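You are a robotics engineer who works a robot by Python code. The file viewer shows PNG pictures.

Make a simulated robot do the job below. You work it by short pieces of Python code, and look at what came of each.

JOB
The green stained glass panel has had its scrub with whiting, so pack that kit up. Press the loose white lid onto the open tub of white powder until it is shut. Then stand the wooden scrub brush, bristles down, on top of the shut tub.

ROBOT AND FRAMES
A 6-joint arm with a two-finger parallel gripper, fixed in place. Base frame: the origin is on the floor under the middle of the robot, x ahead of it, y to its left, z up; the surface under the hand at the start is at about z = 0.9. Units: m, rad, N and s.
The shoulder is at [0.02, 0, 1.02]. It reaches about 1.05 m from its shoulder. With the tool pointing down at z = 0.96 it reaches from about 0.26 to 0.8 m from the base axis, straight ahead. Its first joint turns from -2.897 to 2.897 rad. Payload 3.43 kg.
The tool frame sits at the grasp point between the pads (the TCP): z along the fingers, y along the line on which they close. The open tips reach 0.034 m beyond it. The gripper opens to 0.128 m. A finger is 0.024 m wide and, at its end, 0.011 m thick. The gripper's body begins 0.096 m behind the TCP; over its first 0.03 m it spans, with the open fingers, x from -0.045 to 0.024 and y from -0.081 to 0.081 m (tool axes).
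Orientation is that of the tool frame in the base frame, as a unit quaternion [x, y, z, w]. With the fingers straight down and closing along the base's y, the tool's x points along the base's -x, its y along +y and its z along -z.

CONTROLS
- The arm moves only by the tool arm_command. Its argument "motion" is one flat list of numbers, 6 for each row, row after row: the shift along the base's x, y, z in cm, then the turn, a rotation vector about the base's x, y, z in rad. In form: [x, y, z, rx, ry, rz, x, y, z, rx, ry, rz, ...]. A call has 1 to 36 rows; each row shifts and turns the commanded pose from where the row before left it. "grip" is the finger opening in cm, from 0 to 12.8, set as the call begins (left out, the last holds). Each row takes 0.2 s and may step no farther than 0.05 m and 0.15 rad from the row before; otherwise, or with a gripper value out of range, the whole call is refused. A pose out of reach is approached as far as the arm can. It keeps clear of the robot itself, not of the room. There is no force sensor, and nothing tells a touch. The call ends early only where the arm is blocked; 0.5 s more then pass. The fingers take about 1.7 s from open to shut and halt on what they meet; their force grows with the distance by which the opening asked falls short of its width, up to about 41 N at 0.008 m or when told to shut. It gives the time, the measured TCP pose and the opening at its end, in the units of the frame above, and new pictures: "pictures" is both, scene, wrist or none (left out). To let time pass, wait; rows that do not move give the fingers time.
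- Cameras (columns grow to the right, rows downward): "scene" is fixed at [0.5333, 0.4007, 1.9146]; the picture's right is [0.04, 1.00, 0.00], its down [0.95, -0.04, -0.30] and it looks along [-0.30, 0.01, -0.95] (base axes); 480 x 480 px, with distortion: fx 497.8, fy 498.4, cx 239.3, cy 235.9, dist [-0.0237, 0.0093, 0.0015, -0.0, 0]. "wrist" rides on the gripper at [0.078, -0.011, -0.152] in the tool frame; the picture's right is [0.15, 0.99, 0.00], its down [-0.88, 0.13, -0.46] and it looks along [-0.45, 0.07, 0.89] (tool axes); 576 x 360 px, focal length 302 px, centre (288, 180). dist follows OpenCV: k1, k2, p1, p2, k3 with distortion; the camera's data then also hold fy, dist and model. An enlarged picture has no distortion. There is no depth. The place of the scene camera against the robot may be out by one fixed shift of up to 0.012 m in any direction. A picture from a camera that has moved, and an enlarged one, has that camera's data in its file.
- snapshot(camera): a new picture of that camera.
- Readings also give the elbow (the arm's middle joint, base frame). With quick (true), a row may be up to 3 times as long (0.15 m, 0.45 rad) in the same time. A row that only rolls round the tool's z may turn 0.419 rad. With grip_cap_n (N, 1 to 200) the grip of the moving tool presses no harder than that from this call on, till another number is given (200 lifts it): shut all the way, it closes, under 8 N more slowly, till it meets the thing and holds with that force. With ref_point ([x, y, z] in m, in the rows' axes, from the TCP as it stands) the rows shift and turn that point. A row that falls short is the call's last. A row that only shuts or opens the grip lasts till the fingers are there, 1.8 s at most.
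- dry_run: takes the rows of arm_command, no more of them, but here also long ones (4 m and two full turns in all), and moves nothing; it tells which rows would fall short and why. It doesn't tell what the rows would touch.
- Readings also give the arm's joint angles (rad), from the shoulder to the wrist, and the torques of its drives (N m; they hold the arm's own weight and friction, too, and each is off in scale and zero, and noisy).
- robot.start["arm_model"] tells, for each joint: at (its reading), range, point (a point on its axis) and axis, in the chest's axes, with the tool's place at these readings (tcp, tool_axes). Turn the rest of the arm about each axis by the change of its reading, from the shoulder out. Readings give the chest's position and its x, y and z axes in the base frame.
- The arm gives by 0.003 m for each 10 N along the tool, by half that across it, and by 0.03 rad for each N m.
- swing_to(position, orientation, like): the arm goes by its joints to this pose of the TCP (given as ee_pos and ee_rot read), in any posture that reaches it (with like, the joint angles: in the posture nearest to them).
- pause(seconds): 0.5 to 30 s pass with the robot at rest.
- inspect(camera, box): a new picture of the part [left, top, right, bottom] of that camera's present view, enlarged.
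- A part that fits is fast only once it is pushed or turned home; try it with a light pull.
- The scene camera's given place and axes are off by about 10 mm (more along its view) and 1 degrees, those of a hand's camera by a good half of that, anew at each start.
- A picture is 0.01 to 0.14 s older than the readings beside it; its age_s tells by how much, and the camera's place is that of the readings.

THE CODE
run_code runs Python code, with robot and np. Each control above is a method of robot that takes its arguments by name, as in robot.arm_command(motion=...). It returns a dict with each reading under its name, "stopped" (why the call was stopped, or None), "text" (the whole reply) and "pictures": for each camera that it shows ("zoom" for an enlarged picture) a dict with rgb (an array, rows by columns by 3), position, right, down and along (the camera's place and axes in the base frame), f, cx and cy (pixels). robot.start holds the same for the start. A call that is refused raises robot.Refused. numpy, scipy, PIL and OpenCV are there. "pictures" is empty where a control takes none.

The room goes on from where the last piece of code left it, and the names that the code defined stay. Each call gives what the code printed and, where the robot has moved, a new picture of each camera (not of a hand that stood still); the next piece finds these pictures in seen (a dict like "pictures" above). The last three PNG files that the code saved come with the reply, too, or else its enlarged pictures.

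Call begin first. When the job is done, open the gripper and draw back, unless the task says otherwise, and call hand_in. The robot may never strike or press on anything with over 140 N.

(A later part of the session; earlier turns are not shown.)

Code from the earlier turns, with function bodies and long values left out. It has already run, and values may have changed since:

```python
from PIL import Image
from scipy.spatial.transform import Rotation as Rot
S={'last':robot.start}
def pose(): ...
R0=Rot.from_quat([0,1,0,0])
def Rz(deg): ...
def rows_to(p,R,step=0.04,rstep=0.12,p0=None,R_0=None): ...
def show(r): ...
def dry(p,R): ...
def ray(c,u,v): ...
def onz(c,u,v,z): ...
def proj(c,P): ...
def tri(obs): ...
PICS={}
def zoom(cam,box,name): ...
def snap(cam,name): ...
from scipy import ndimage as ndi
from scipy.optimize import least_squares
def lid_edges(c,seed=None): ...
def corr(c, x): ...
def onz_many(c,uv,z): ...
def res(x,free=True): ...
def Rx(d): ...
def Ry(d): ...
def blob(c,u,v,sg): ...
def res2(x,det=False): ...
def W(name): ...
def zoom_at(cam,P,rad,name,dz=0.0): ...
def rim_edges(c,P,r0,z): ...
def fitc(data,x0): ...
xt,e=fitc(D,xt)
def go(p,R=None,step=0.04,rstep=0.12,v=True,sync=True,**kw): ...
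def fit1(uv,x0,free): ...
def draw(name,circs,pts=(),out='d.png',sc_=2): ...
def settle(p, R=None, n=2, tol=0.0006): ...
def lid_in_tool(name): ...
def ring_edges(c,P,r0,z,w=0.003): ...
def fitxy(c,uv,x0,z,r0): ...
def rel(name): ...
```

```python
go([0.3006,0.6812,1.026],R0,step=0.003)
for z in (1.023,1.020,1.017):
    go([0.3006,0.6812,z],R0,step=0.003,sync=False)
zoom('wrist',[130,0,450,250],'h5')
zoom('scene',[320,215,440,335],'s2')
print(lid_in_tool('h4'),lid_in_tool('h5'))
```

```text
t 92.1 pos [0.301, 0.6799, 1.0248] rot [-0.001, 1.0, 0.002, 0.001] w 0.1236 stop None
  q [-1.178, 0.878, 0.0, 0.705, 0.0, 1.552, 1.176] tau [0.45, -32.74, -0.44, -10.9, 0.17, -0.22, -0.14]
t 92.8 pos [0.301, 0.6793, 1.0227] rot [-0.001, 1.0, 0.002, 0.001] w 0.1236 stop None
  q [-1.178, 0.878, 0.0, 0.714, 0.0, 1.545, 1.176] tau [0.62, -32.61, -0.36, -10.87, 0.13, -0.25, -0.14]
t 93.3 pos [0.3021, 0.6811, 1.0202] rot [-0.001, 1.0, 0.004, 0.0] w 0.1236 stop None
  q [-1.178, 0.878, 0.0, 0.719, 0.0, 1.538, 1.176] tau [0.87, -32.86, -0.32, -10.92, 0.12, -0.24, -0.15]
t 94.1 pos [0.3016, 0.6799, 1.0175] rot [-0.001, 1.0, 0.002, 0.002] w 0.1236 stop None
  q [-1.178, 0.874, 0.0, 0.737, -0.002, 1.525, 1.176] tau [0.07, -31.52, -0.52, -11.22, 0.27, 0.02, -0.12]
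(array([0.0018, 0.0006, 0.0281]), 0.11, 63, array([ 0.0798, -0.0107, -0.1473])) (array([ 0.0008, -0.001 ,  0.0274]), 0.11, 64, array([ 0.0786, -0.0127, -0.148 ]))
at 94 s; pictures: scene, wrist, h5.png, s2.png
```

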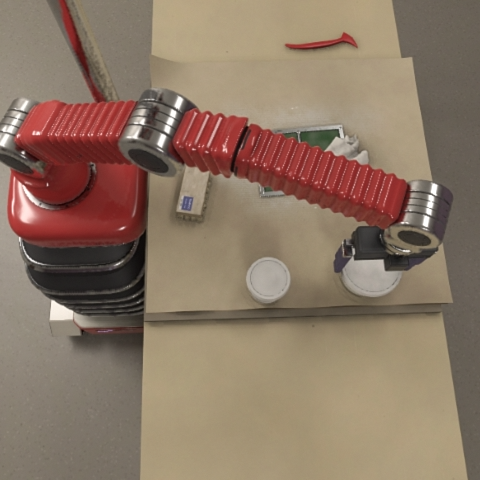

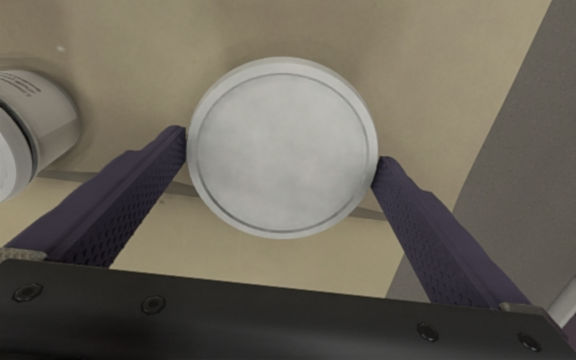

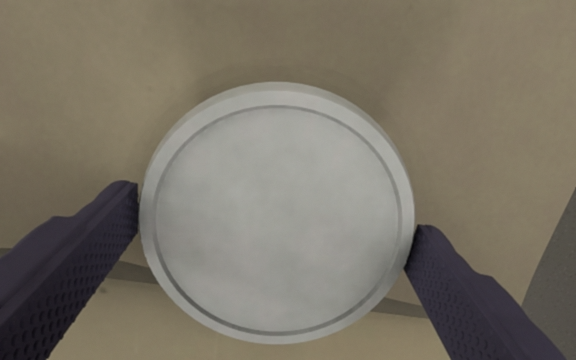

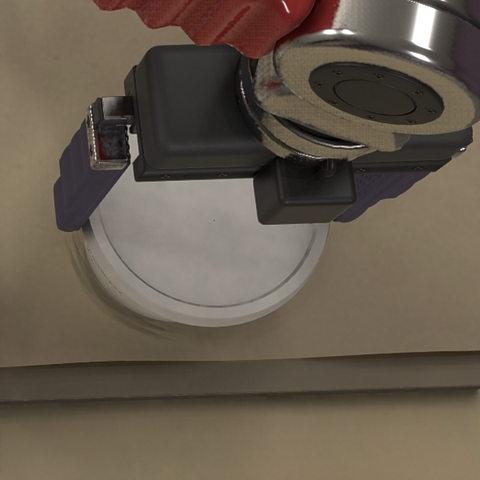

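```python
for z in (1.015,1.013,1.011):
    go([0.3006,0.6812,z],R0,step=0.003,sync=False)
zoom('wrist',[130,0,450,250],'h6')
print(lid_in_tool('h6'))
```

```text
t 94.9 pos [0.3006, 0.6789, 1.0164] rot [-0.001, 1.0, 0.002, 0.001] w 0.1236 stop None
  q [-1.178, 0.874, 0.0, 0.738, 0.0, 1.522, 1.176] tau [0.69, -32.21, -0.44, -10.99, 0.23, -0.26, -0.18]
t 95.9 pos [0.3018, 0.6796, 1.0139] rot [-0.001, 1.0, 0.002, 0.002] w 0.1236 stop None
  q [-1.18, 0.873, 0.0, 0.745, -0.002, 1.517, 1.178] tau [-0.47, -31.8, -0.5, -10.94, 0.51, -0.1, -0.11]
t 96.4 pos [0.3016, 0.6808, 1.0128] rot [-0.002, 1.0, 0.003, 0.002] w 0.1237 stop None
  q [-1.178, 0.874, 0.0, 0.745, 0.0, 1.515, 1.176] tau [0.49, -28.93, -0.43, -9.54, 0.44, -0.23, -0.17]
(array([-0.001 , -0.0017,  0.0279]), 0.1, 62, array([ 0.0768, -0.0134, -0.1475]))
at 97 s; pictures: scene, wrist, h6.png
```

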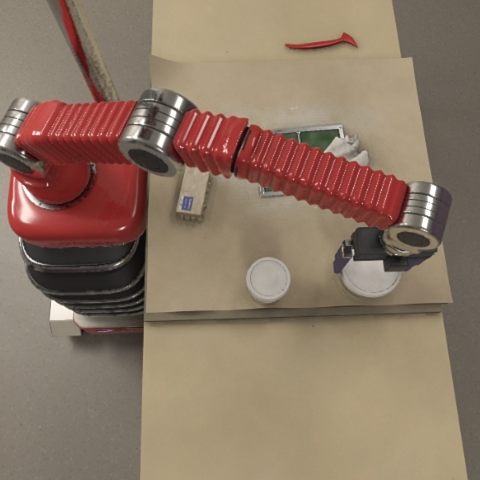

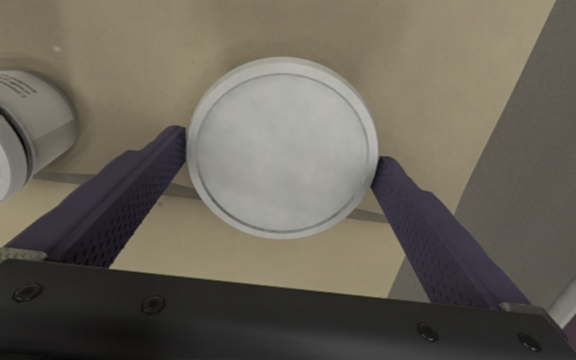

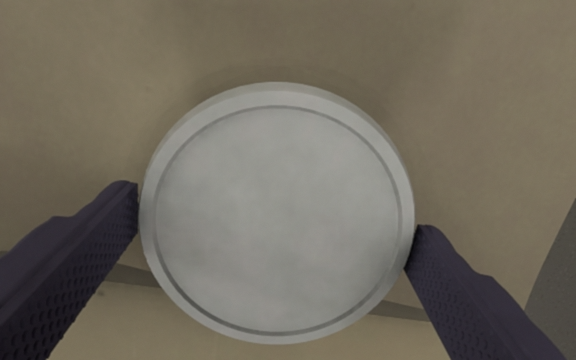

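```python
for z in (1.009,1.007):
    go([0.3006,0.6812,z],R0,step=0.003,sync=False)
zoom('wrist',[130,0,450,250],'h7')
print(lid_in_tool('h7'))
go([0.3006,0.6812,1.012],R0,step=0.003,sync=False)
r=robot.arm_command(motion=[0]*6,grip=12.8); S['last']=r; show(r)
go([0.3006,0.6812,1.05],R0,step=0.008)
zoom('wrist',[130,0,450,250],'h8')
```

```text
t 97.6 pos [0.3014, 0.6808, 1.0125] rot [-0.002, 1.0, 0.003, 0.002] w 0.1236 stop None
  q [-1.18, 0.873, 0.0, 0.749, -0.002, 1.511, 1.178] tau [-0.61, -27.97, -0.41, -8.61, 0.53, -0.23, -0.1]
DEVIATION [ 0.0015 -0.0015  0.0058] [ 0.006 -0.006  0.004]
t 98.2 pos [0.3021, 0.6797, 1.0128] rot [-0.002, 1.0, 0.003, 0.003] w 0.1236 stop None
  q [-1.178, 0.873, 0.0, 0.75, -0.002, 1.51, 1.176] tau [0.6, -25.26, -0.51, -8.0, 0.37, -0.33, -0.17]
(array([0.0009, 0.0004, 0.028 ]), 0.11, 63, array([ 0.0787, -0.0112, -0.1466]))
t 99.4 pos [0.3021, 0.6798, 1.0129] rot [-0.002, 1.0, 0.003, 0.002] w 0.1236 stop None
  q [-1.178, 0.874, 0.0, 0.747, 0.0, 1.513, 1.176] tau [0.64, -30.76, -0.45, -10.68, 0.34, -0.23, -0.19]
t 100.2 pos [0.3022, 0.6798, 1.0132] rot [-0.002, 1.0, 0.003, 0.002] w 0.1277 stop None
  q [-1.178, 0.874, 0.0, 0.745, 0.0, 1.515, 1.176] tau [0.96, -31.54, -0.43, -11.45, 0.19, -0.07, -0.15]
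t 101.9 pos [0.3017, 0.6791, 1.0493] rot [-0.002, 1.0, 0.003, 0.002] w 0.1277 stop None
  q [-1.18, 0.892, 0.0, 0.621, 0.0, 1.621, 1.178] tau [0.77, -31.46, -0.64, -11.2, 0.13, -0.08, -0.17]
at 102 s; pictures: scene, wrist, h7.png, h8.png
```

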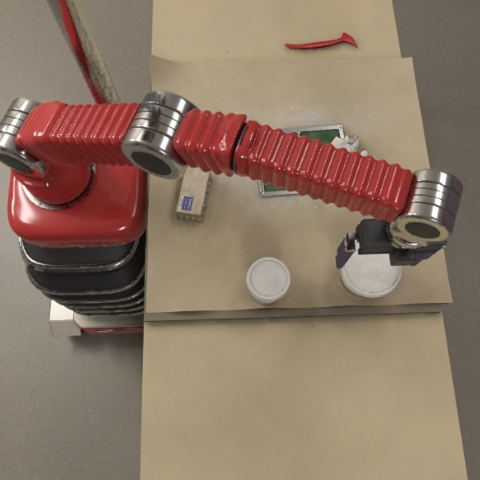

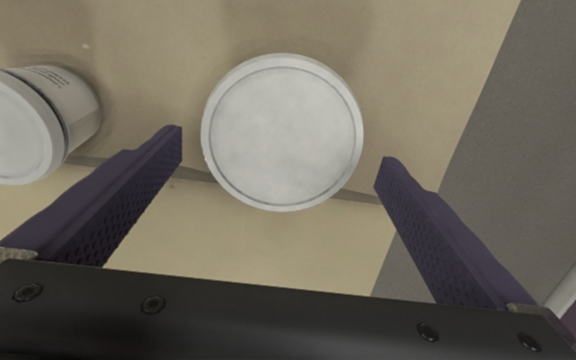

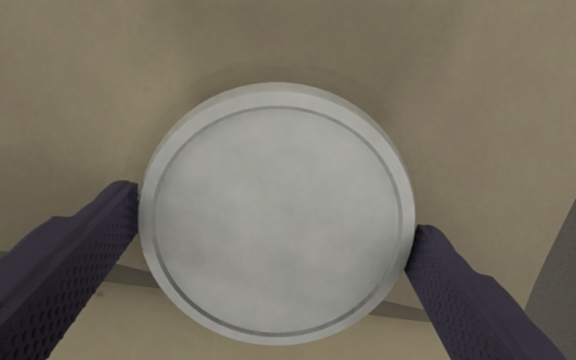

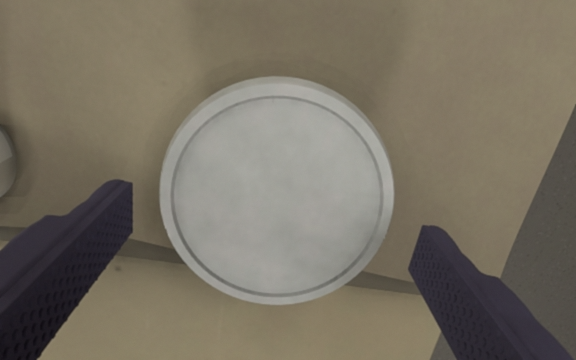

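```python
go([0.28,0.67,1.075],R0,v=False)
Rs=Ry(-48)*R0
dry([0.18,0.68,1.06],Rs)
go([0.18,0.68,1.06],Rs)
go([0.18,0.68,1.025],Rs,step=0.015)
zoom_at('wrist',[0.302,0.68,0.99],0.072,'side0',dz=0.08)
draw('side0',[(0.3015,0.6798,0.987,0.0592),(0.3015,0.6798,0.9765,0.0618),(0.3015,0.6798,0.913,0.05)])
```

```text
every row is in reach
t 104.5 pos [0.1813, 0.6802, 1.0596] rot [0.001, 0.913, 0.003, 0.409] w 0.1277 stop None
  q [-1.609, 0.682, 0.0, 1.175, -0.857, 1.403, 1.813] tau [1.19, -29.34, -0.38, -10.99, -0.75, -0.01, -0.18]
t 105.5 pos [0.1798, 0.6795, 1.0264] rot [0.0, 0.913, 0.003, 0.408] w 0.1277 stop None
  q [-1.611, 0.705, 0.0, 1.223, -0.866, 1.358, 1.869] tau [0.41, -29.05, -0.32, -10.63, -0.76, 0.03, -0.11]
at 105 s; pictures: scene, wrist, side0.png, d.png
```

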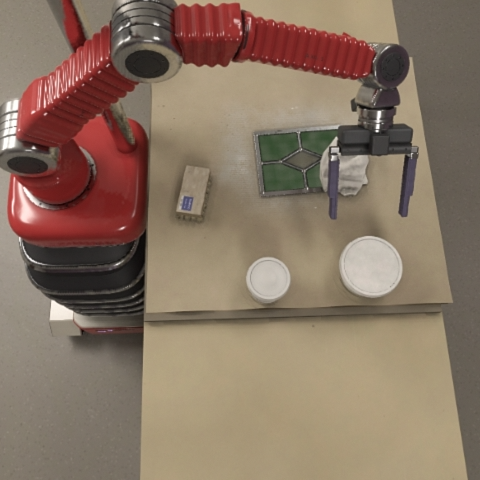

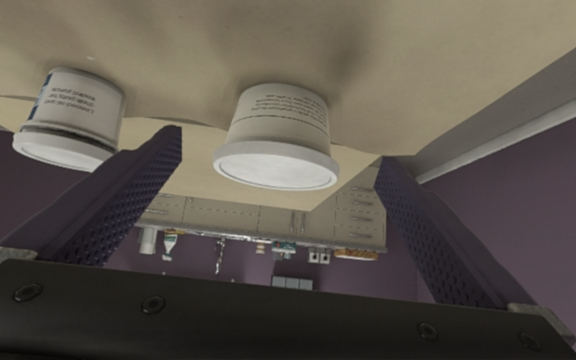

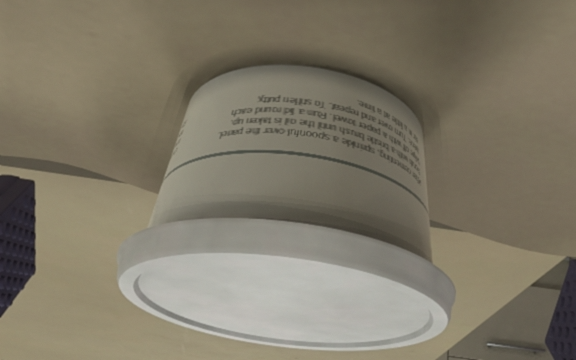

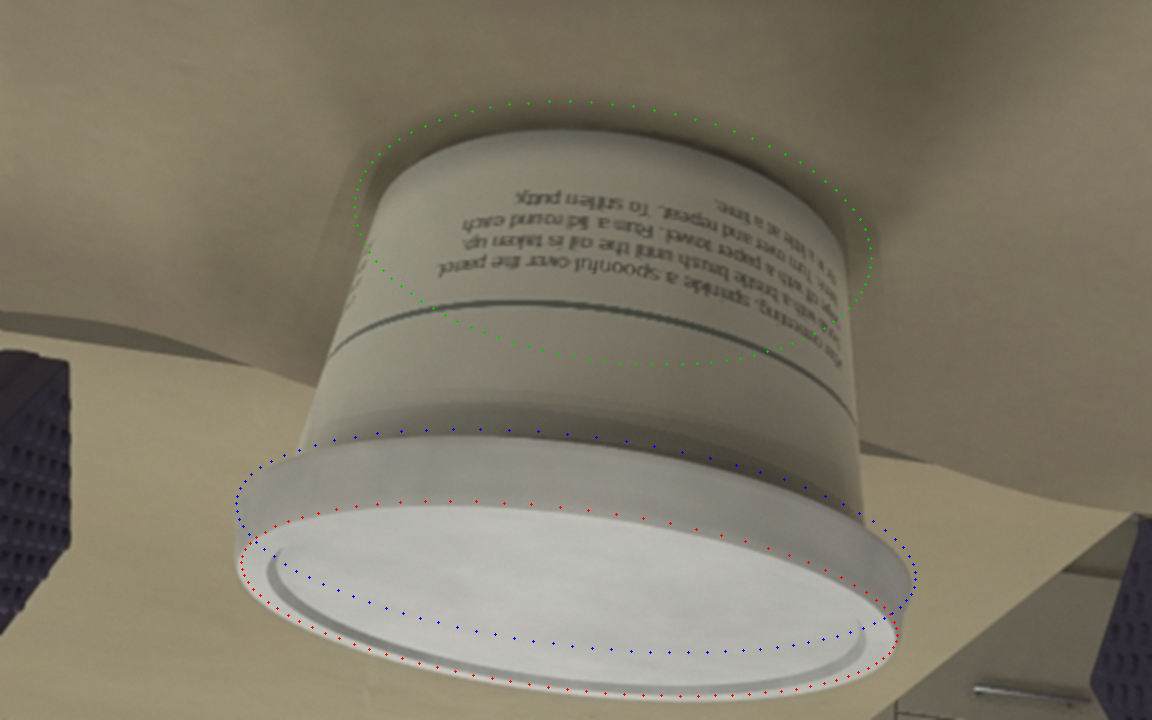

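```python
go([0.18,0.68,1.07],Rs,v=False)
go([0.29,0.675,1.07],R0,grip=10.0)
go([0.3012,0.6802,1.032],R0,step=0.012)
zoom('wrist',[130,0,450,250],'p0')
for z in (1.024,1.020,1.016,1.012,1.008,1.004):
    r=go([0.3012,0.6802,z],R0,step=0.002,sync=False)
    if r['stopped']: break
zoom('wrist',[130,0,450,250],'p1')
```

```text
t 108.1 pos [0.2913, 0.6742, 1.0712] rot [-0.001, 1.0, 0.003, 0.002] w 0.1 stop None
  q [-1.189, 0.86, 0.0, 0.627, -0.002, 1.648, 1.187] tau [0.58, -31.46, -0.55, -11.03, 0.04, -0.1, -0.1]
t 109.3 pos [0.3016, 0.6803, 1.0323] rot [-0.001, 1.0, 0.001, 0.002] w 0.1 stop None
  q [-1.18, 0.883, 0.0, 0.681, -0.002, 1.573, 1.178] tau [0.91, -32.01, -0.48, -11.15, 0.08, -0.24, -0.17]
t 110.6 pos [0.3013, 0.6796, 1.0237] rot [-0.001, 1.0, 0.001, 0.002] w 0.1 stop None
  q [-1.18, 0.876, 0.0, 0.714, -0.002, 1.546, 1.178] tau [1.06, -31.56, -0.45, -10.83, 0.09, -0.26, -0.17]
t 111.4 pos [0.3018, 0.6793, 1.0218] rot [-0.001, 1.0, 0.001, 0.003] w 0.0999 stop None
  q [-1.18, 0.876, 0.0, 0.717, -0.003, 1.543, 1.178] tau [-0.22, -29.55, -0.66, -9.99, 0.24, -0.03, -0.13]
DEVIATION [ 0.0007 -0.001   0.0054] [ 0.002 -0.006  0.002]
t 112.2 pos [0.3019, 0.6792, 1.0214] rot [-0.001, 1.0, 0.001, 0.003] w 0.1 stop None
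  q [-1.18, 0.878, 0.0, 0.717, -0.003, 1.541, 1.178] tau [1.01, -25.71, -0.54, -7.31, 0.17, -0.19, -0.16]
DEVIATION [ 0.0013 -0.0008  0.0102] [ 0.002 -0.006  0.002]
t 112.8 pos [0.3025, 0.6794, 1.0222] rot [-0.001, 1.0, 0.001, 0.003] w 0.1 stop None
  q [-1.18, 0.876, 0.0, 0.719, -0.003, 1.539, 1.178] tau [0.83, -19.54, -0.42, -4.13, 0.0, -0.33, -0.11]
DEVIATION [ 0.0011 -0.0008  0.0141] [ 0.004 -0.006  0.002]
t 113.5 pos [0.3023, 0.6794, 1.0221] rot [-0.001, 1.0, 0.002, 0.003] w 0.1 stop None
  q [-1.18, 0.874, 0.0, 0.723, -0.005, 1.536, 1.178] tau [-0.8, -14.24, -0.55, -1.04, 0.55, -0.17, -0.08]
DEVIATION [ 0.001  -0.0008  0.0181] [ 0.004 -0.008  0.002]
t 114.3 pos [0.3022, 0.6794, 1.0221] rot [-0.001, 1.0, 0.002, 0.004] w 0.1 stop None
  q [-1.182, 0.874, 0.0, 0.724, -0.007, 1.536, 1.178] tau [-0.9, -8.59, -0.5, 2.06, 0.66, -0.08, -0.07]
at 114 s; pictures: scene, wrist, p0.png, p1.png
```

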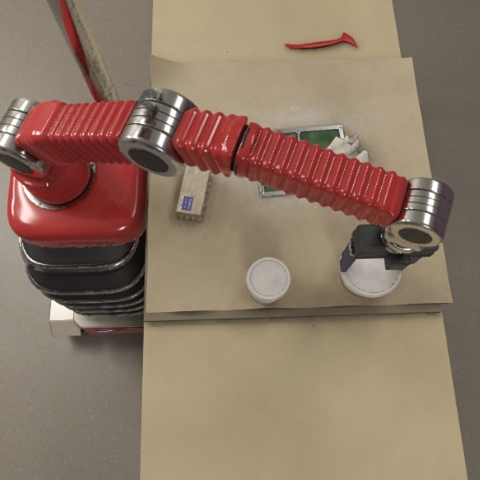

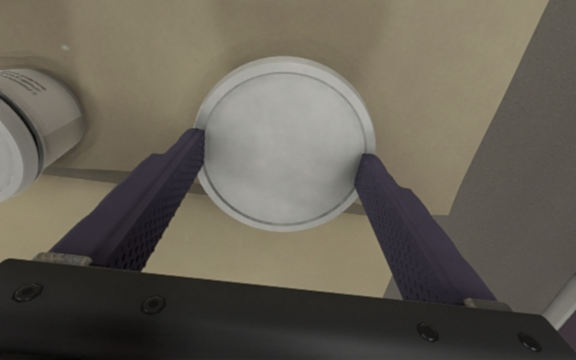

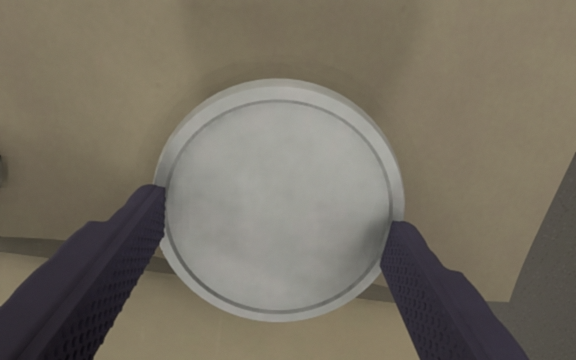

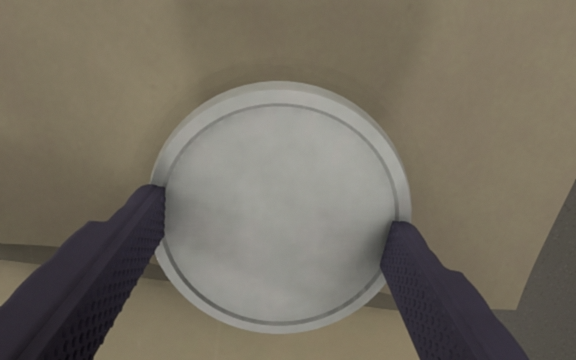

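```python
for z in (1.001,0.998,0.995):
    r=go([0.3012,0.6802,z],R0,step=0.0015,sync=False)
    if r['stopped']: break
r=robot.pause(seconds=0.8); S['last']=r; show(r)
zoom('wrist',[130,0,450,250],'p2')
```

```text
DEVIATION [ 0.0011 -0.0008  0.021 ] [ 0.004 -0.008  0.002]
t 115.0 pos [0.3023, 0.6794, 1.022] rot [-0.001, 1.0, 0.002, 0.004] w 0.1 stop None
  q [-1.18, 0.876, 0.0, 0.721, -0.005, 1.538, 1.178] tau [0.91, -4.13, -0.47, 4.08, 0.23, -0.29, -0.12]
DEVIATION [ 0.0011 -0.0008  0.024 ] [ 0.004 -0.008  0.002]
t 115.5 pos [0.3023, 0.6794, 1.022] rot [-0.001, 1.0, 0.002, 0.004] w 0.1 stop None
  q [-1.18, 0.876, 0.0, 0.723, -0.005, 1.536, 1.178] tau [0.78, -0.05, -0.44, 6.32, 0.19, -0.28, -0.1]
DEVIATION [ 0.0011 -0.0009  0.0269] [ 0.004 -0.008  0.002]
t 116.2 pos [0.3023, 0.6793, 1.0219] rot [-0.001, 1.0, 0.002, 0.004] w 0.1 stop None
  q [-1.18, 0.876, 0.0, 0.723, -0.005, 1.536, 1.178] tau [0.78, 3.88, -0.43, 8.65, 0.24, -0.29, -0.11]
t 117.0 pos [0.3023, 0.6792, 1.022] rot [-0.001, 1.0, 0.002, 0.004] w 0.1 stop None
  q [-1.18, 0.874, 0.0, 0.724, -0.005, 1.534, 1.178] tau [0.81, 3.65, -0.44, 8.36, 0.32, -0.43, -0.12]
at 117 s; pictures: scene, wrist, p2.png
```

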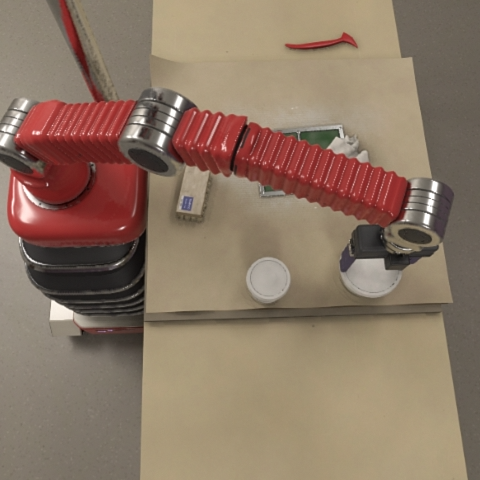

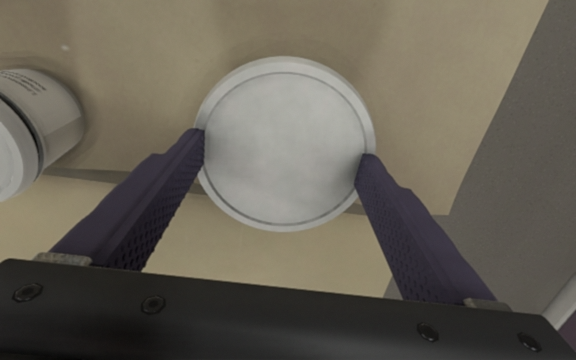

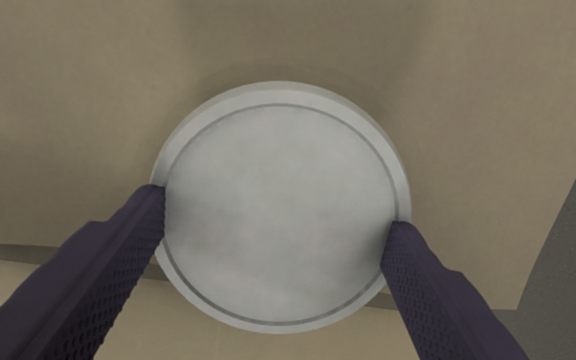

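```python
go([0.3012,0.6802,1.035],R0,step=0.005,sync=False)
r=robot.arm_command(motion=[0]*6,grip=12.8); S['last']=r; show(r)
go([0.3010,0.6802,1.026],R0,step=0.005)
zoom('wrist',[130,0,450,250],'q0')
c=W('q0'); p=pose()[0]; uv=ring_edges(c,[0.302,0.6797],0.0539,0.986); print(fitxy(c,uv,p,0.986,0.0539))
draw('q0',[],[p+pose()[1].apply([x,y,0.034]) for x in (-0.012,0.012) for y in (-0.064,0.064)])
```

```text
t 119.1 pos [0.3016, 0.6789, 1.0364] rot [-0.001, 1.0, 0.001, 0.003] w 0.1 stop None
  q [-1.178, 0.88, 0.0, 0.675, -0.002, 1.58, 1.178] tau [0.59, -31.67, -0.49, -10.97, 0.11, -0.1, -0.13]
t 120.0 pos [0.3018, 0.6788, 1.0371] rot [-0.001, 1.0, 0.001, 0.003] w 0.1281 stop None
  q [-1.178, 0.881, 0.0, 0.675, -0.002, 1.58, 1.176] tau [0.74, -32.16, -0.44, -10.95, 0.12, -0.16, -0.14]
t 120.7 pos [0.3014, 0.6796, 1.0263] rot [-0.001, 1.0, 0.001, 0.003] w 0.1281 stop None
  q [-1.178, 0.878, 0.0, 0.703, -0.002, 1.555, 1.178] tau [0.52, -32.36, -0.5, -11.09, 0.11, -0.21, -0.11]
(array([0.3017, 0.6823]), 88, 0.18)
at 121 s; pictures: scene, wrist, q0.png, d.png
```

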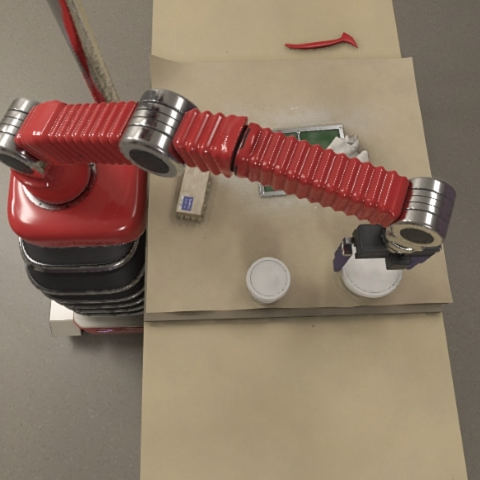

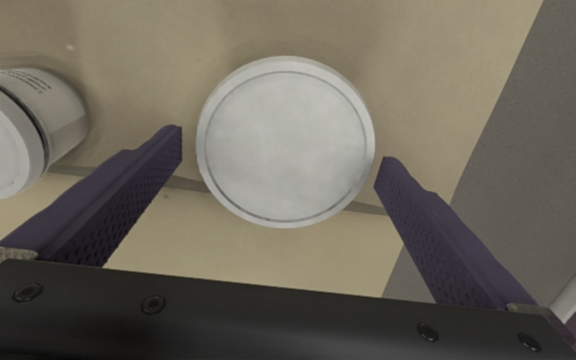

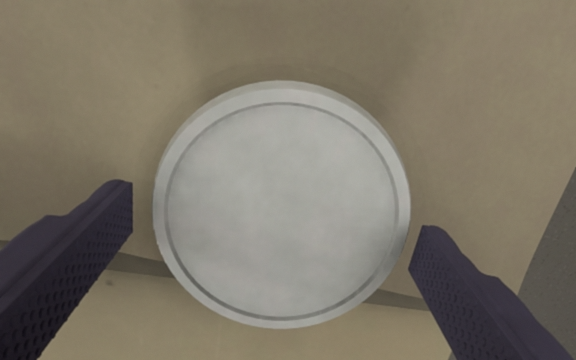

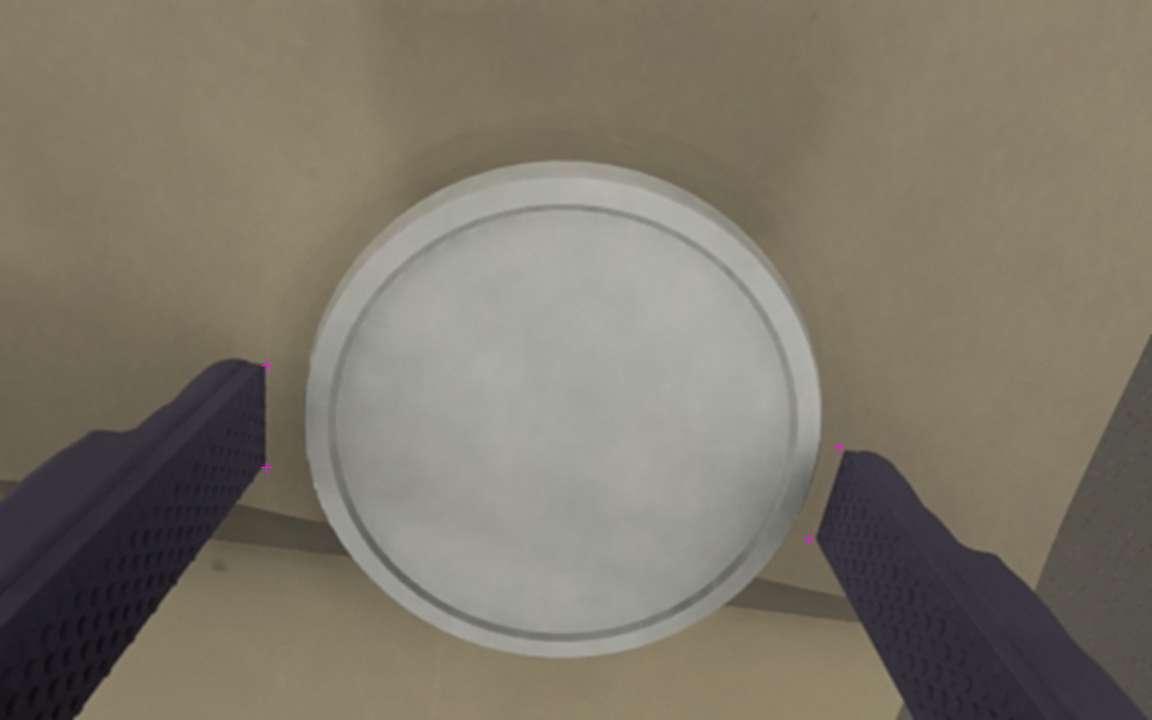

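```python
go([0.3010,0.6820,1.026],R0,step=0.005)
go([0.3010,0.6820,1.0125],R0,step=0.004,sync=False)
zoom('wrist',[130,0,450,250],'q1')
r=robot.arm_command(motion=[0]*6,grip=0,grip_cap_n=18); S['last']=r; show(r)
r=robot.pause(seconds=0.5); S['last']=r
a=zoom('scene',[330,235,410,315],'t0'); wa=zoom('wrist',[130,0,450,250],'q2')
go([0.3010,0.6820,1.0215],R0,step=0.0015,sync=False)
r=robot.pause(seconds=0.5); S['last']=r; show(r)
b=zoom('scene',[330,235,410,315],'t1'); wb=zoom('wrist',[130,0,450,250],'q3')
Image.fromarray(np.hstack([a['rgb'],b['rgb']])).resize((1600,800),Image.BICUBIC).save('m.png')
Image.fromarray(np.hstack([wa['rgb'],wb['rgb']])).save('m2.png')
```

```text
t 121.2 pos [0.3021, 0.6823, 1.0258] rot [-0.001, 1.0, 0.002, 0.003] w 0.1281 stop None
  q [-1.18, 0.888, 0.0, 0.686, -0.002, 1.562, 1.178] tau [0.56, -31.98, -0.58, -11.22, 0.1, -0.09, -0.11]
t 122.5 pos [0.301, 0.6821, 1.0117] rot [-0.001, 1.0, 0.001, 0.003] w 0.1281 stop None
  q [-1.18, 0.883, 0.0, 0.731, -0.002, 1.522, 1.178] tau [0.95, -32.77, -0.45, -11.2, 0.12, -0.23, -0.19]
t 123.3 pos [0.3014, 0.6812, 1.0111] rot [-0.001, 1.0, 0.001, 0.003] w 0.1232 stop None
  q [-1.18, 0.883, 0.0, 0.73, -0.002, 1.525, 1.178] tau [1.09, -31.38, -0.44, -10.93, 0.13, -0.41, -0.18]
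t 125.4 pos [0.3015, 0.6818, 1.0219] rot [-0.001, 1.0, 0.001, 0.003] w 0.1232 stop None
  q [-1.18, 0.888, 0.0, 0.698, -0.002, 1.552, 1.18] tau [0.8, -36.09, -0.49, -12.77, 0.14, -0.26, -0.14]
t 125.9 pos [0.3015, 0.6818, 1.0214] rot [-0.001, 1.0, 0.001, 0.003] w 0.1232 stop None
  q [-1.18, 0.888, 0.0, 0.698, -0.002, 1.552, 1.18] tau [0.67, -36.42, -0.47, -13.16, 0.14, -0.2, -0.14]
at 126 s; pictures: scene, wrist, q3.png, m.png, m2.png
```

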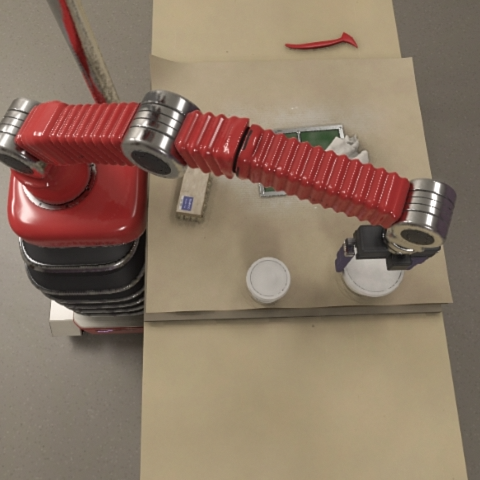

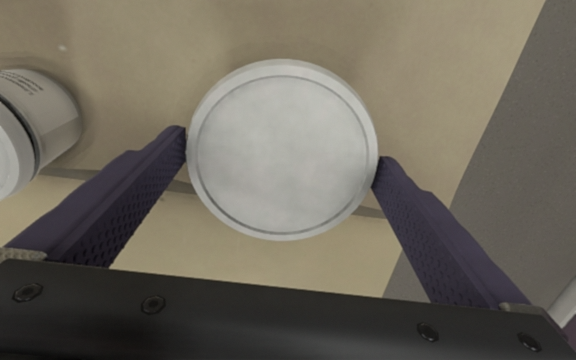

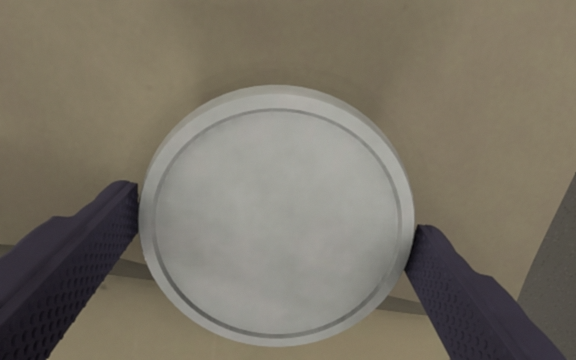

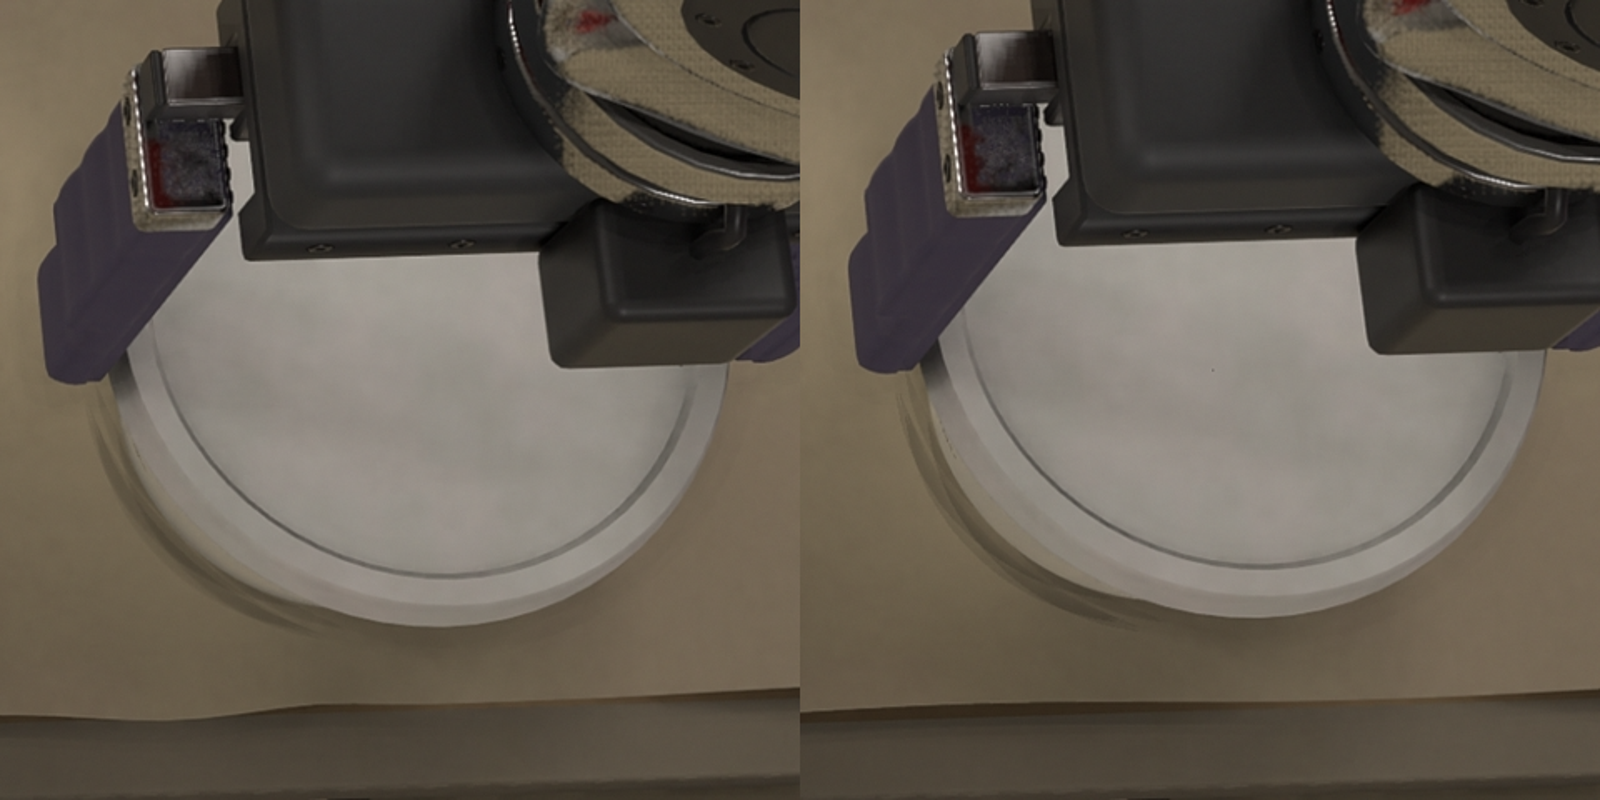

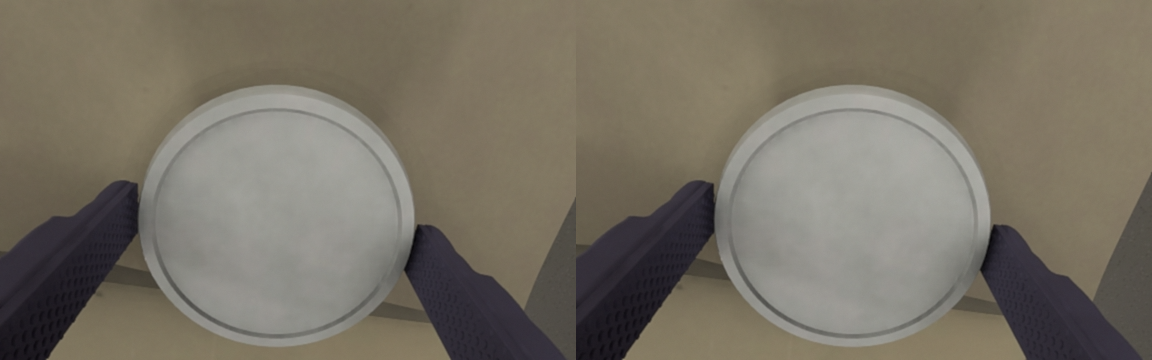

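```python
go([0.3010,0.6820,1.0105],R0,step=0.0015,sync=False)
r=robot.arm_command(motion=[0]*6,grip=12.8); S['last']=r; show(r)
go([0.3010,0.6820,1.045],R0,step=0.006,sync=False)
go([0.3012,0.6812,1.045],Rz(90)*R0,grip=10.0)
go([0.3012,0.6812,1.028],step=0.006)
zoom('wrist',[130,0,450,250],'r0')
c=W('r0'); p=pose()[0]; uv=ring_edges(c,[0.302,0.681],0.0539,0.986); print(fitxy(c,uv,p,0.986,0.0539))
```

```text
t 127.9 pos [0.3014, 0.6822, 1.011] rot [-0.001, 1.0, 0.001, 0.003] w 0.1232 stop None
  q [-1.18, 0.88, 0.0, 0.738, -0.002, 1.52, 1.18] tau [1.02, -33.18, -0.45, -11.92, 0.19, -0.13, -0.2]
t 128.8 pos [0.3012, 0.6812, 1.0105] rot [-0.001, 1.0, 0.001, 0.003] w 0.128 stop None
  q [-1.18, 0.881, 0.0, 0.738, -0.002, 1.518, 1.178] tau [0.54, -32.53, -0.51, -10.88, 0.09, -0.23, -0.13]
t 130.6 pos [0.3006, 0.6824, 1.0454] rot [-0.001, 1.0, 0.001, 0.003] w 0.128 stop None
  q [-1.18, 0.902, 0.0, 0.614, -0.002, 1.621, 1.178] tau [0.53, -32.51, -0.46, -10.78, 0.09, -0.14, -0.1]
t 133.8 pos [0.3015, 0.6814, 1.0449] rot [0.708, -0.706, -0.001, 0.0] w 0.1 stop None
  q [-1.178, 0.899, 0.0, 0.62, 0.002, 1.621, -0.396] tau [0.87, -32.61, -0.34, -10.83, 0.11, -0.22, -0.11]
t 134.9 pos [0.3006, 0.6791, 1.0285] rot [-0.707, 0.708, 0.001, 0.0] w 0.1 stop None
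  q [-1.176, 0.883, 0.0, 0.689, 0.002, 1.567, -0.394] tau [0.82, -31.6, -0.41, -11.39, 0.1, -0.06, -0.17]
(array([0.3023, 0.683 ]), 105, 0.25)
at 135 s; pictures: scene, wrist, r0.png
```

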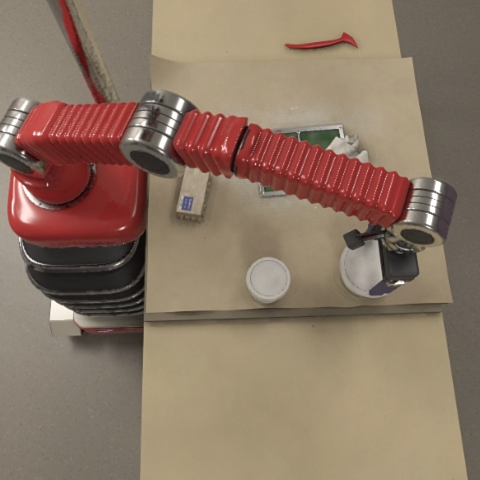

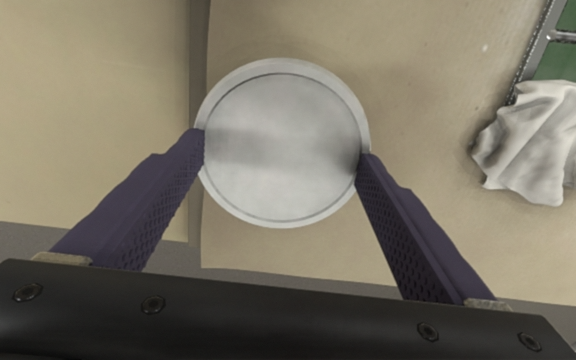

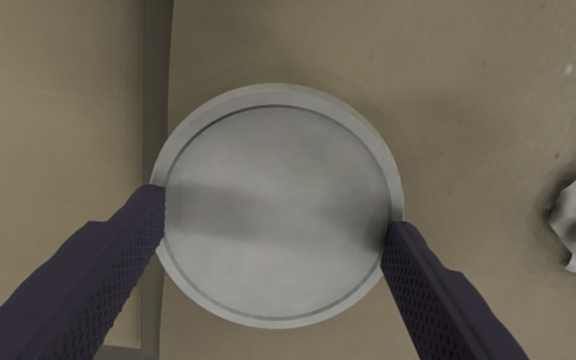

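```python
go([0.3018,0.6828,1.026],step=0.004)
for z in (1.018,1.008,1.000):
    r=go([0.3018,0.6828,z],step=0.002,sync=False)
    if r['stopped']: break
go([0.3018,0.6828,1.03],step=0.005,sync=False)
go([0.295,0.67,1.08],step=0.015,grip=12.8)
go([0.16,0.45,1.10],R0)
B=np.array([0.125,0.31,0.945])
go([0.14,0.32,1.07],R0)
zoom_at('wrist',B,0.07,'B0',dz=0.035)
```

```text
t 135.6 pos [0.3011, 0.68, 1.0265] rot [-0.707, 0.708, 0.001, 0.0] w 0.1 stop None
  q [-1.176, 0.888, 0.0, 0.682, 0.002, 1.567, -0.394] tau [0.85, -31.94, -0.55, -10.8, 0.1, -0.23, -0.17]
t 136.8 pos [0.3014, 0.6811, 1.0207] rot [-0.707, 0.708, 0.001, 0.002] w 0.1 stop None
  q [-1.178, 0.887, 0.0, 0.7, 0.002, 1.552, -0.393] tau [0.94, -26.38, -0.45, -7.67, 0.1, -0.3, -0.13]
DEVIATION [ 0.0012 -0.002   0.0138] [0.008 0.    0.   ]
t 138.2 pos [0.303, 0.6808, 1.0218] rot [-0.707, 0.707, 0.003, 0.003] w 0.1 stop None
  q [-1.178, 0.885, 0.0, 0.707, 0.002, 1.545, -0.393] tau [0.81, -12.38, -0.41, -1.17, 0.05, -0.31, -0.15]
DEVIATION [ 0.001  -0.0022  0.0217] [ 0.014 -0.003  0.   ]
t 139.5 pos [0.3028, 0.6806, 1.0217] rot [-0.707, 0.707, 0.004, 0.006] w 0.1 stop None
  q [-1.178, 0.878, 0.0, 0.719, 0.002, 1.532, -0.393] tau [-1.07, -0.6, -0.47, 5.42, 0.48, -0.36, -0.11]
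t 141.4 pos [0.3011, 0.6825, 1.0288] rot [0.707, -0.707, -0.001, 0.0] w 0.1 stop None
  q [-1.178, 0.894, 0.0, 0.668, 0.002, 1.58, -0.393] tau [0.63, -32.06, -0.54, -10.8, 0.13, -0.08, -0.09]
t 142.6 pos [0.2954, 0.6697, 1.079] rot [0.707, -0.707, -0.002, 0.0] w 0.128 stop None
  q [-1.178, 0.86, 0.0, 0.6, 0.002, 1.679, -0.393] tau [0.89, -31.32, -0.51, -11.13, 0.13, -0.04, -0.17]
t 145.7 pos [0.159, 0.4487, 1.1] rot [0.001, 1.0, 0.002, 0.003] w 0.128 stop None
  q [-1.272, 0.075, 0.0, 1.749, -0.007, 1.311, 1.278] tau [0.78, -14.35, -0.48, -11.3, 0.09, -0.11, -0.2]
DEVIATION [ 0.0009 -0.0039 -0.0025] [ 0.004 -0.006  0.   ]
time: 147.0
ee_pos: [0.1409, 0.3161, 1.0675]
ee_rot: [0.0, 1.0, 0.002, 0.003]
grip_width: 0.128
joint angles: [-1.208, -0.237, 0.0, 2.147, -0.005, 1.225, 1.211]
joint torques: [0.35, -6.82, -0.52, -11.12, 0.04, -0.14, -0.11]
elbow: [0.0024, -0.0507, 1.4163]
joints allow a turn about the tool's z of: [1.745, -4.189]
chest position: [0.0001, -0.0, 1.0185]
chest axes: [[1.0, 0.0, -0.0001], [0.0, 1.0, -0.0001], [0.0001, 0.0001, 1.0]]
t 147.0 pos [0.1409, 0.3161, 1.0675] rot [0.0, 1.0, 0.002, 0.003] w 0.128 stop None
  q [-1.208, -0.237, 0.0, 2.147, -0.005, 1.225, 1.211] tau [0.35, -6.82, -0.52, -11.12, 0.04, -0.14, -0.11]
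at 147 s; pictures: scene, wrist, B0.png
```

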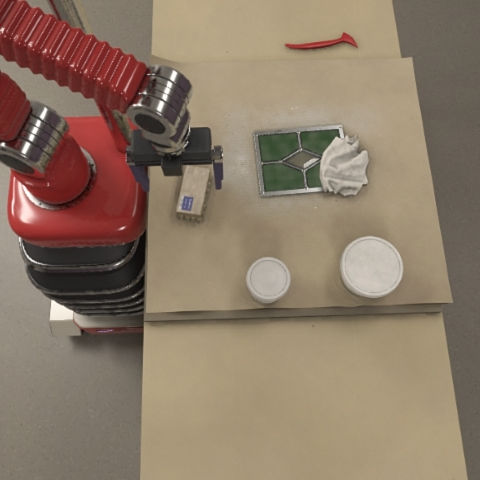

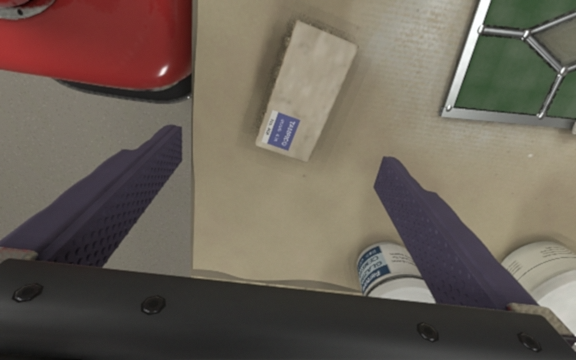

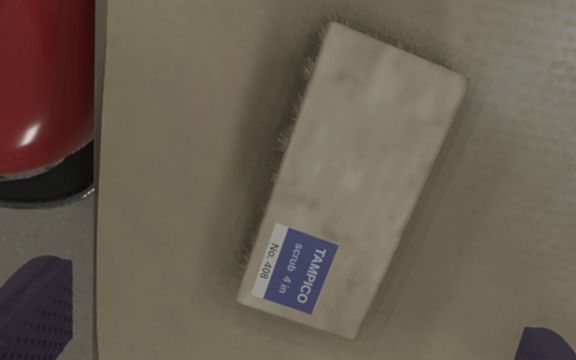

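```python
r=robot.pause(seconds=0.5); S['last']=r; show(r)
zoom_at('wrist',B,0.07,'B0',dz=0.035)
cs={'near_r':[('B0',236,300),('w0_brush',184,262),('V3',144,120),('V5',488,67),('V6',522,169)],
'near_l':[('B0',354,340),('w0_brush',305,304),('V3',199,132),('V5',431,71),('V6',473,175),('V8',116,79)],
'far_l':[('B0',468,77),('w0_brush',373,39),('V3',228,12),('V5',432,170),('V6',481,262)],
'far_r':[('B0',333,20),('V5',476,166),('V6',524,254)]}
BC={}
for n,o in cs.items():
    BC[n],e=tri([(W(k),u,v) for k,u,v in o]); print(n,np.round(BC[n],4),e)
ctr=np.mean(list(BC.values()),0); ax=(BC['near_r']+BC['near_l']-BC['far_l']-BC['far_r'])/2; wd=(BC['near_l']+BC['far_l']-BC['near_r']-BC['far_r'])/2
print(ctr,np.linalg.norm(ax),np.degrees(np.arctan2(ax[1],ax[0])),np.linalg.norm(wd),np.degrees(np.arctan2(wd[1],wd[0])))
draw('B0',[],list(BC.values()))
draw('V8',[],list(BC.values())+[v-[0,0,0.015] for v in BC.values()]+[v-[0,0,0.04] for v in BC.values()],'d2.png',sc_=4)
Image.open('d2.png').crop((150,0,800,450)).save('d2.png')
```

```text
t 147.5 pos [0.1409, 0.3165, 1.0676] rot [0.0, 1.0, 0.001, 0.003] w 0.128 stop None
  q [-1.21, -0.234, 0.0, 2.143, -0.005, 1.229, 1.213] tau [0.58, -6.64, -0.35, -11.14, 0.07, -0.12, -0.1]
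near_r [0.1648 0.2955 0.9594] [array([4.3, 4.6]), array([-4.1,  1.6]), array([-0.7, -2.9]), array([2. , 0.4]), array([-2.6, -0.3])]
near_l [0.1776 0.3442 0.9488] [array([-2.1, -1.2]), array([-3.6,  1.9]), array([1.1, 2.3]), array([2.5, 0.9]), array([-1.7, -1.5]), array([ 2.8, -2.7])]
far_l [0.0696 0.366  0.953 ] [array([-0.1,  0.1]), array([-5.7, -1.4]), array([1.4, 0.4]), array([-1.9, -0.2]), array([1.1, 0.4])]
far_r [0.0591 0.3159 0.9564] [array([ 1.2, -0.7]), array([ 0.3, -1.7]), array([0.4, 1.3])]
[0.11777809 0.33039336 0.95440151] 0.10895624105421535 -11.180278985557473 0.051201176848974496 76.76647071257484
at 147 s; pictures: scene, wrist, B0.png, d.png, d2.png
```

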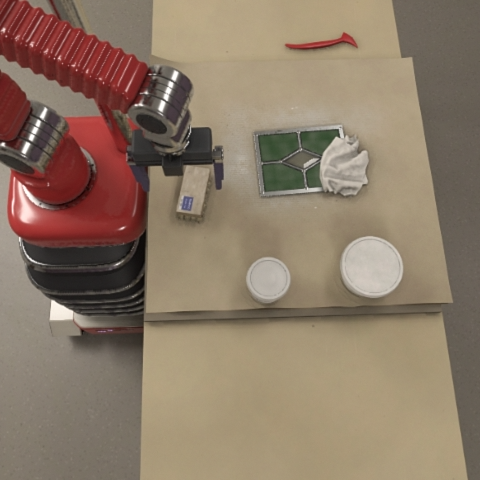

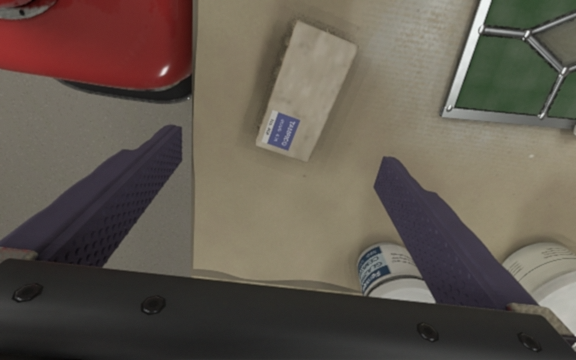

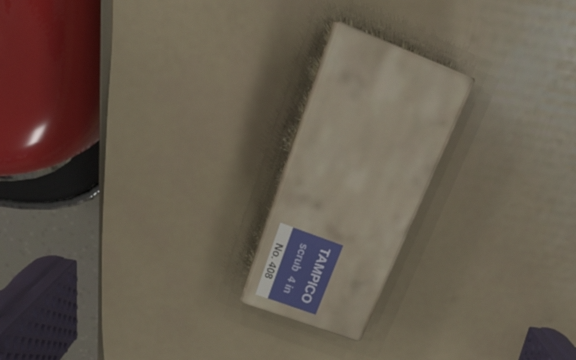

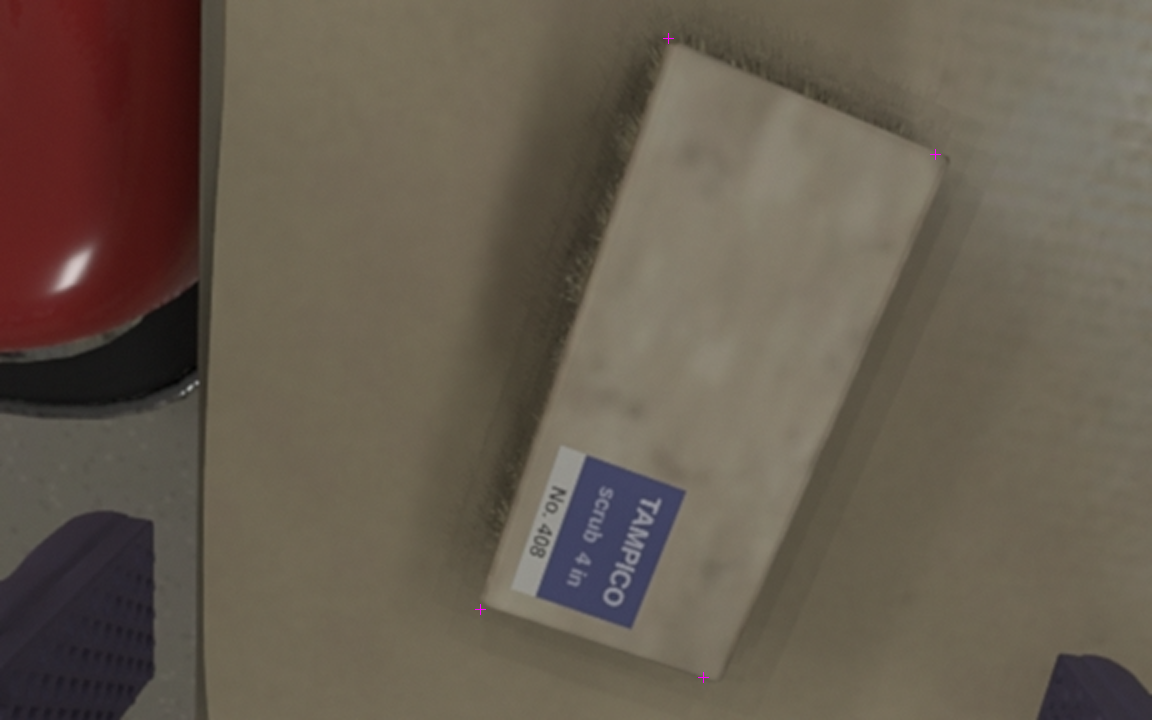

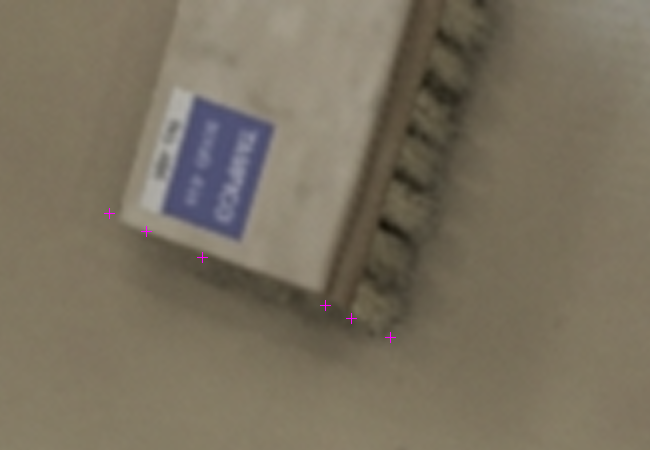

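```python
def label(k):
    c=W(k); im=c['rgb'].astype(float); m=(im[...,2]-im[...,0]>18)&(im[...,2]>85)
    m=ndi.binary_fill_holes(ndi.binary_closing(m,iterations=2)); lab,n=ndi.label(m)
    u0=proj(c,[0.155,0.315,0.957])[0]
    best=None
    for i in range(1,n+1):
        yy,xx=np.nonzero(lab==i)
        if len(xx)>100 and np.hypot(xx.mean()-u0[0],yy.mean()-u0[1])<c['f']*0.08: best=(xx.mean()+.5,yy.mean()+.5)
    return best
o=[(W(k),*label(k)) for k in ['V3','V5','V6','V8','w0_brush','B0'] if label(k)]
Pl,e=tri(o); print(Pl,e)
zb=Pl[2]
cb=np.array([onz(W('B0'),u,v,zb) for u,v in [(241,301),(360,340),(476,78),(337,19)]]); print(np.round(cb,4))
ctr=cb.mean(0); ax=(cb[0]+cb[1]-cb[2]-cb[3])/2; wd=(cb[1]+cb[2]-cb[0]-cb[3])/2
print(ctr,np.linalg.norm(ax),np.degrees(np.arctan2(ax[1],ax[0])),np.linalg.norm(wd),np.degrees(np.arctan2(wd[1],wd[0])))
draw('V8',[],list(cb)+[v-[0,0,0.018] for v in cb]+[v-[0,0,0.044] for v in cb],'d2.png',sc_=4)
Image.open('d2.png').crop((150,0,800,450)).save('d2.png')
draw('V5',[],list(cb)+[v-[0,0,0.018] for v in cb]+[v-[0,0,0.044] for v in cb],'d.png',sc_=4)
Image.open('d.png').crop((1550,150,2150,800)).save('d.png')
dry([ctr[0],ctr[1],zb+0.012],Rz(-12)*R0)
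```

```text
[0.148396   0.31863897 0.95646633] [array([0.4, 0.7]), array([-0.8,  0.4]), array([-0.3, -0. ]), array([-0.1, -0.8]), array([-1.5, -0.6]), array([-1.7,  0.7])]
[[0.1644 0.2955 0.9565]
 [0.1743 0.3465 0.9565]
 [0.0693 0.3681 0.9565]
 [0.0589 0.3168 0.9565]]
[0.11672346 0.33171713 0.95646633] 0.10747388094411256 -11.506176266203399 0.05214681023945268 78.75873241948047
every row is in reach
at 147 s; pictures: scene, wrist, d2.png, d.png
```

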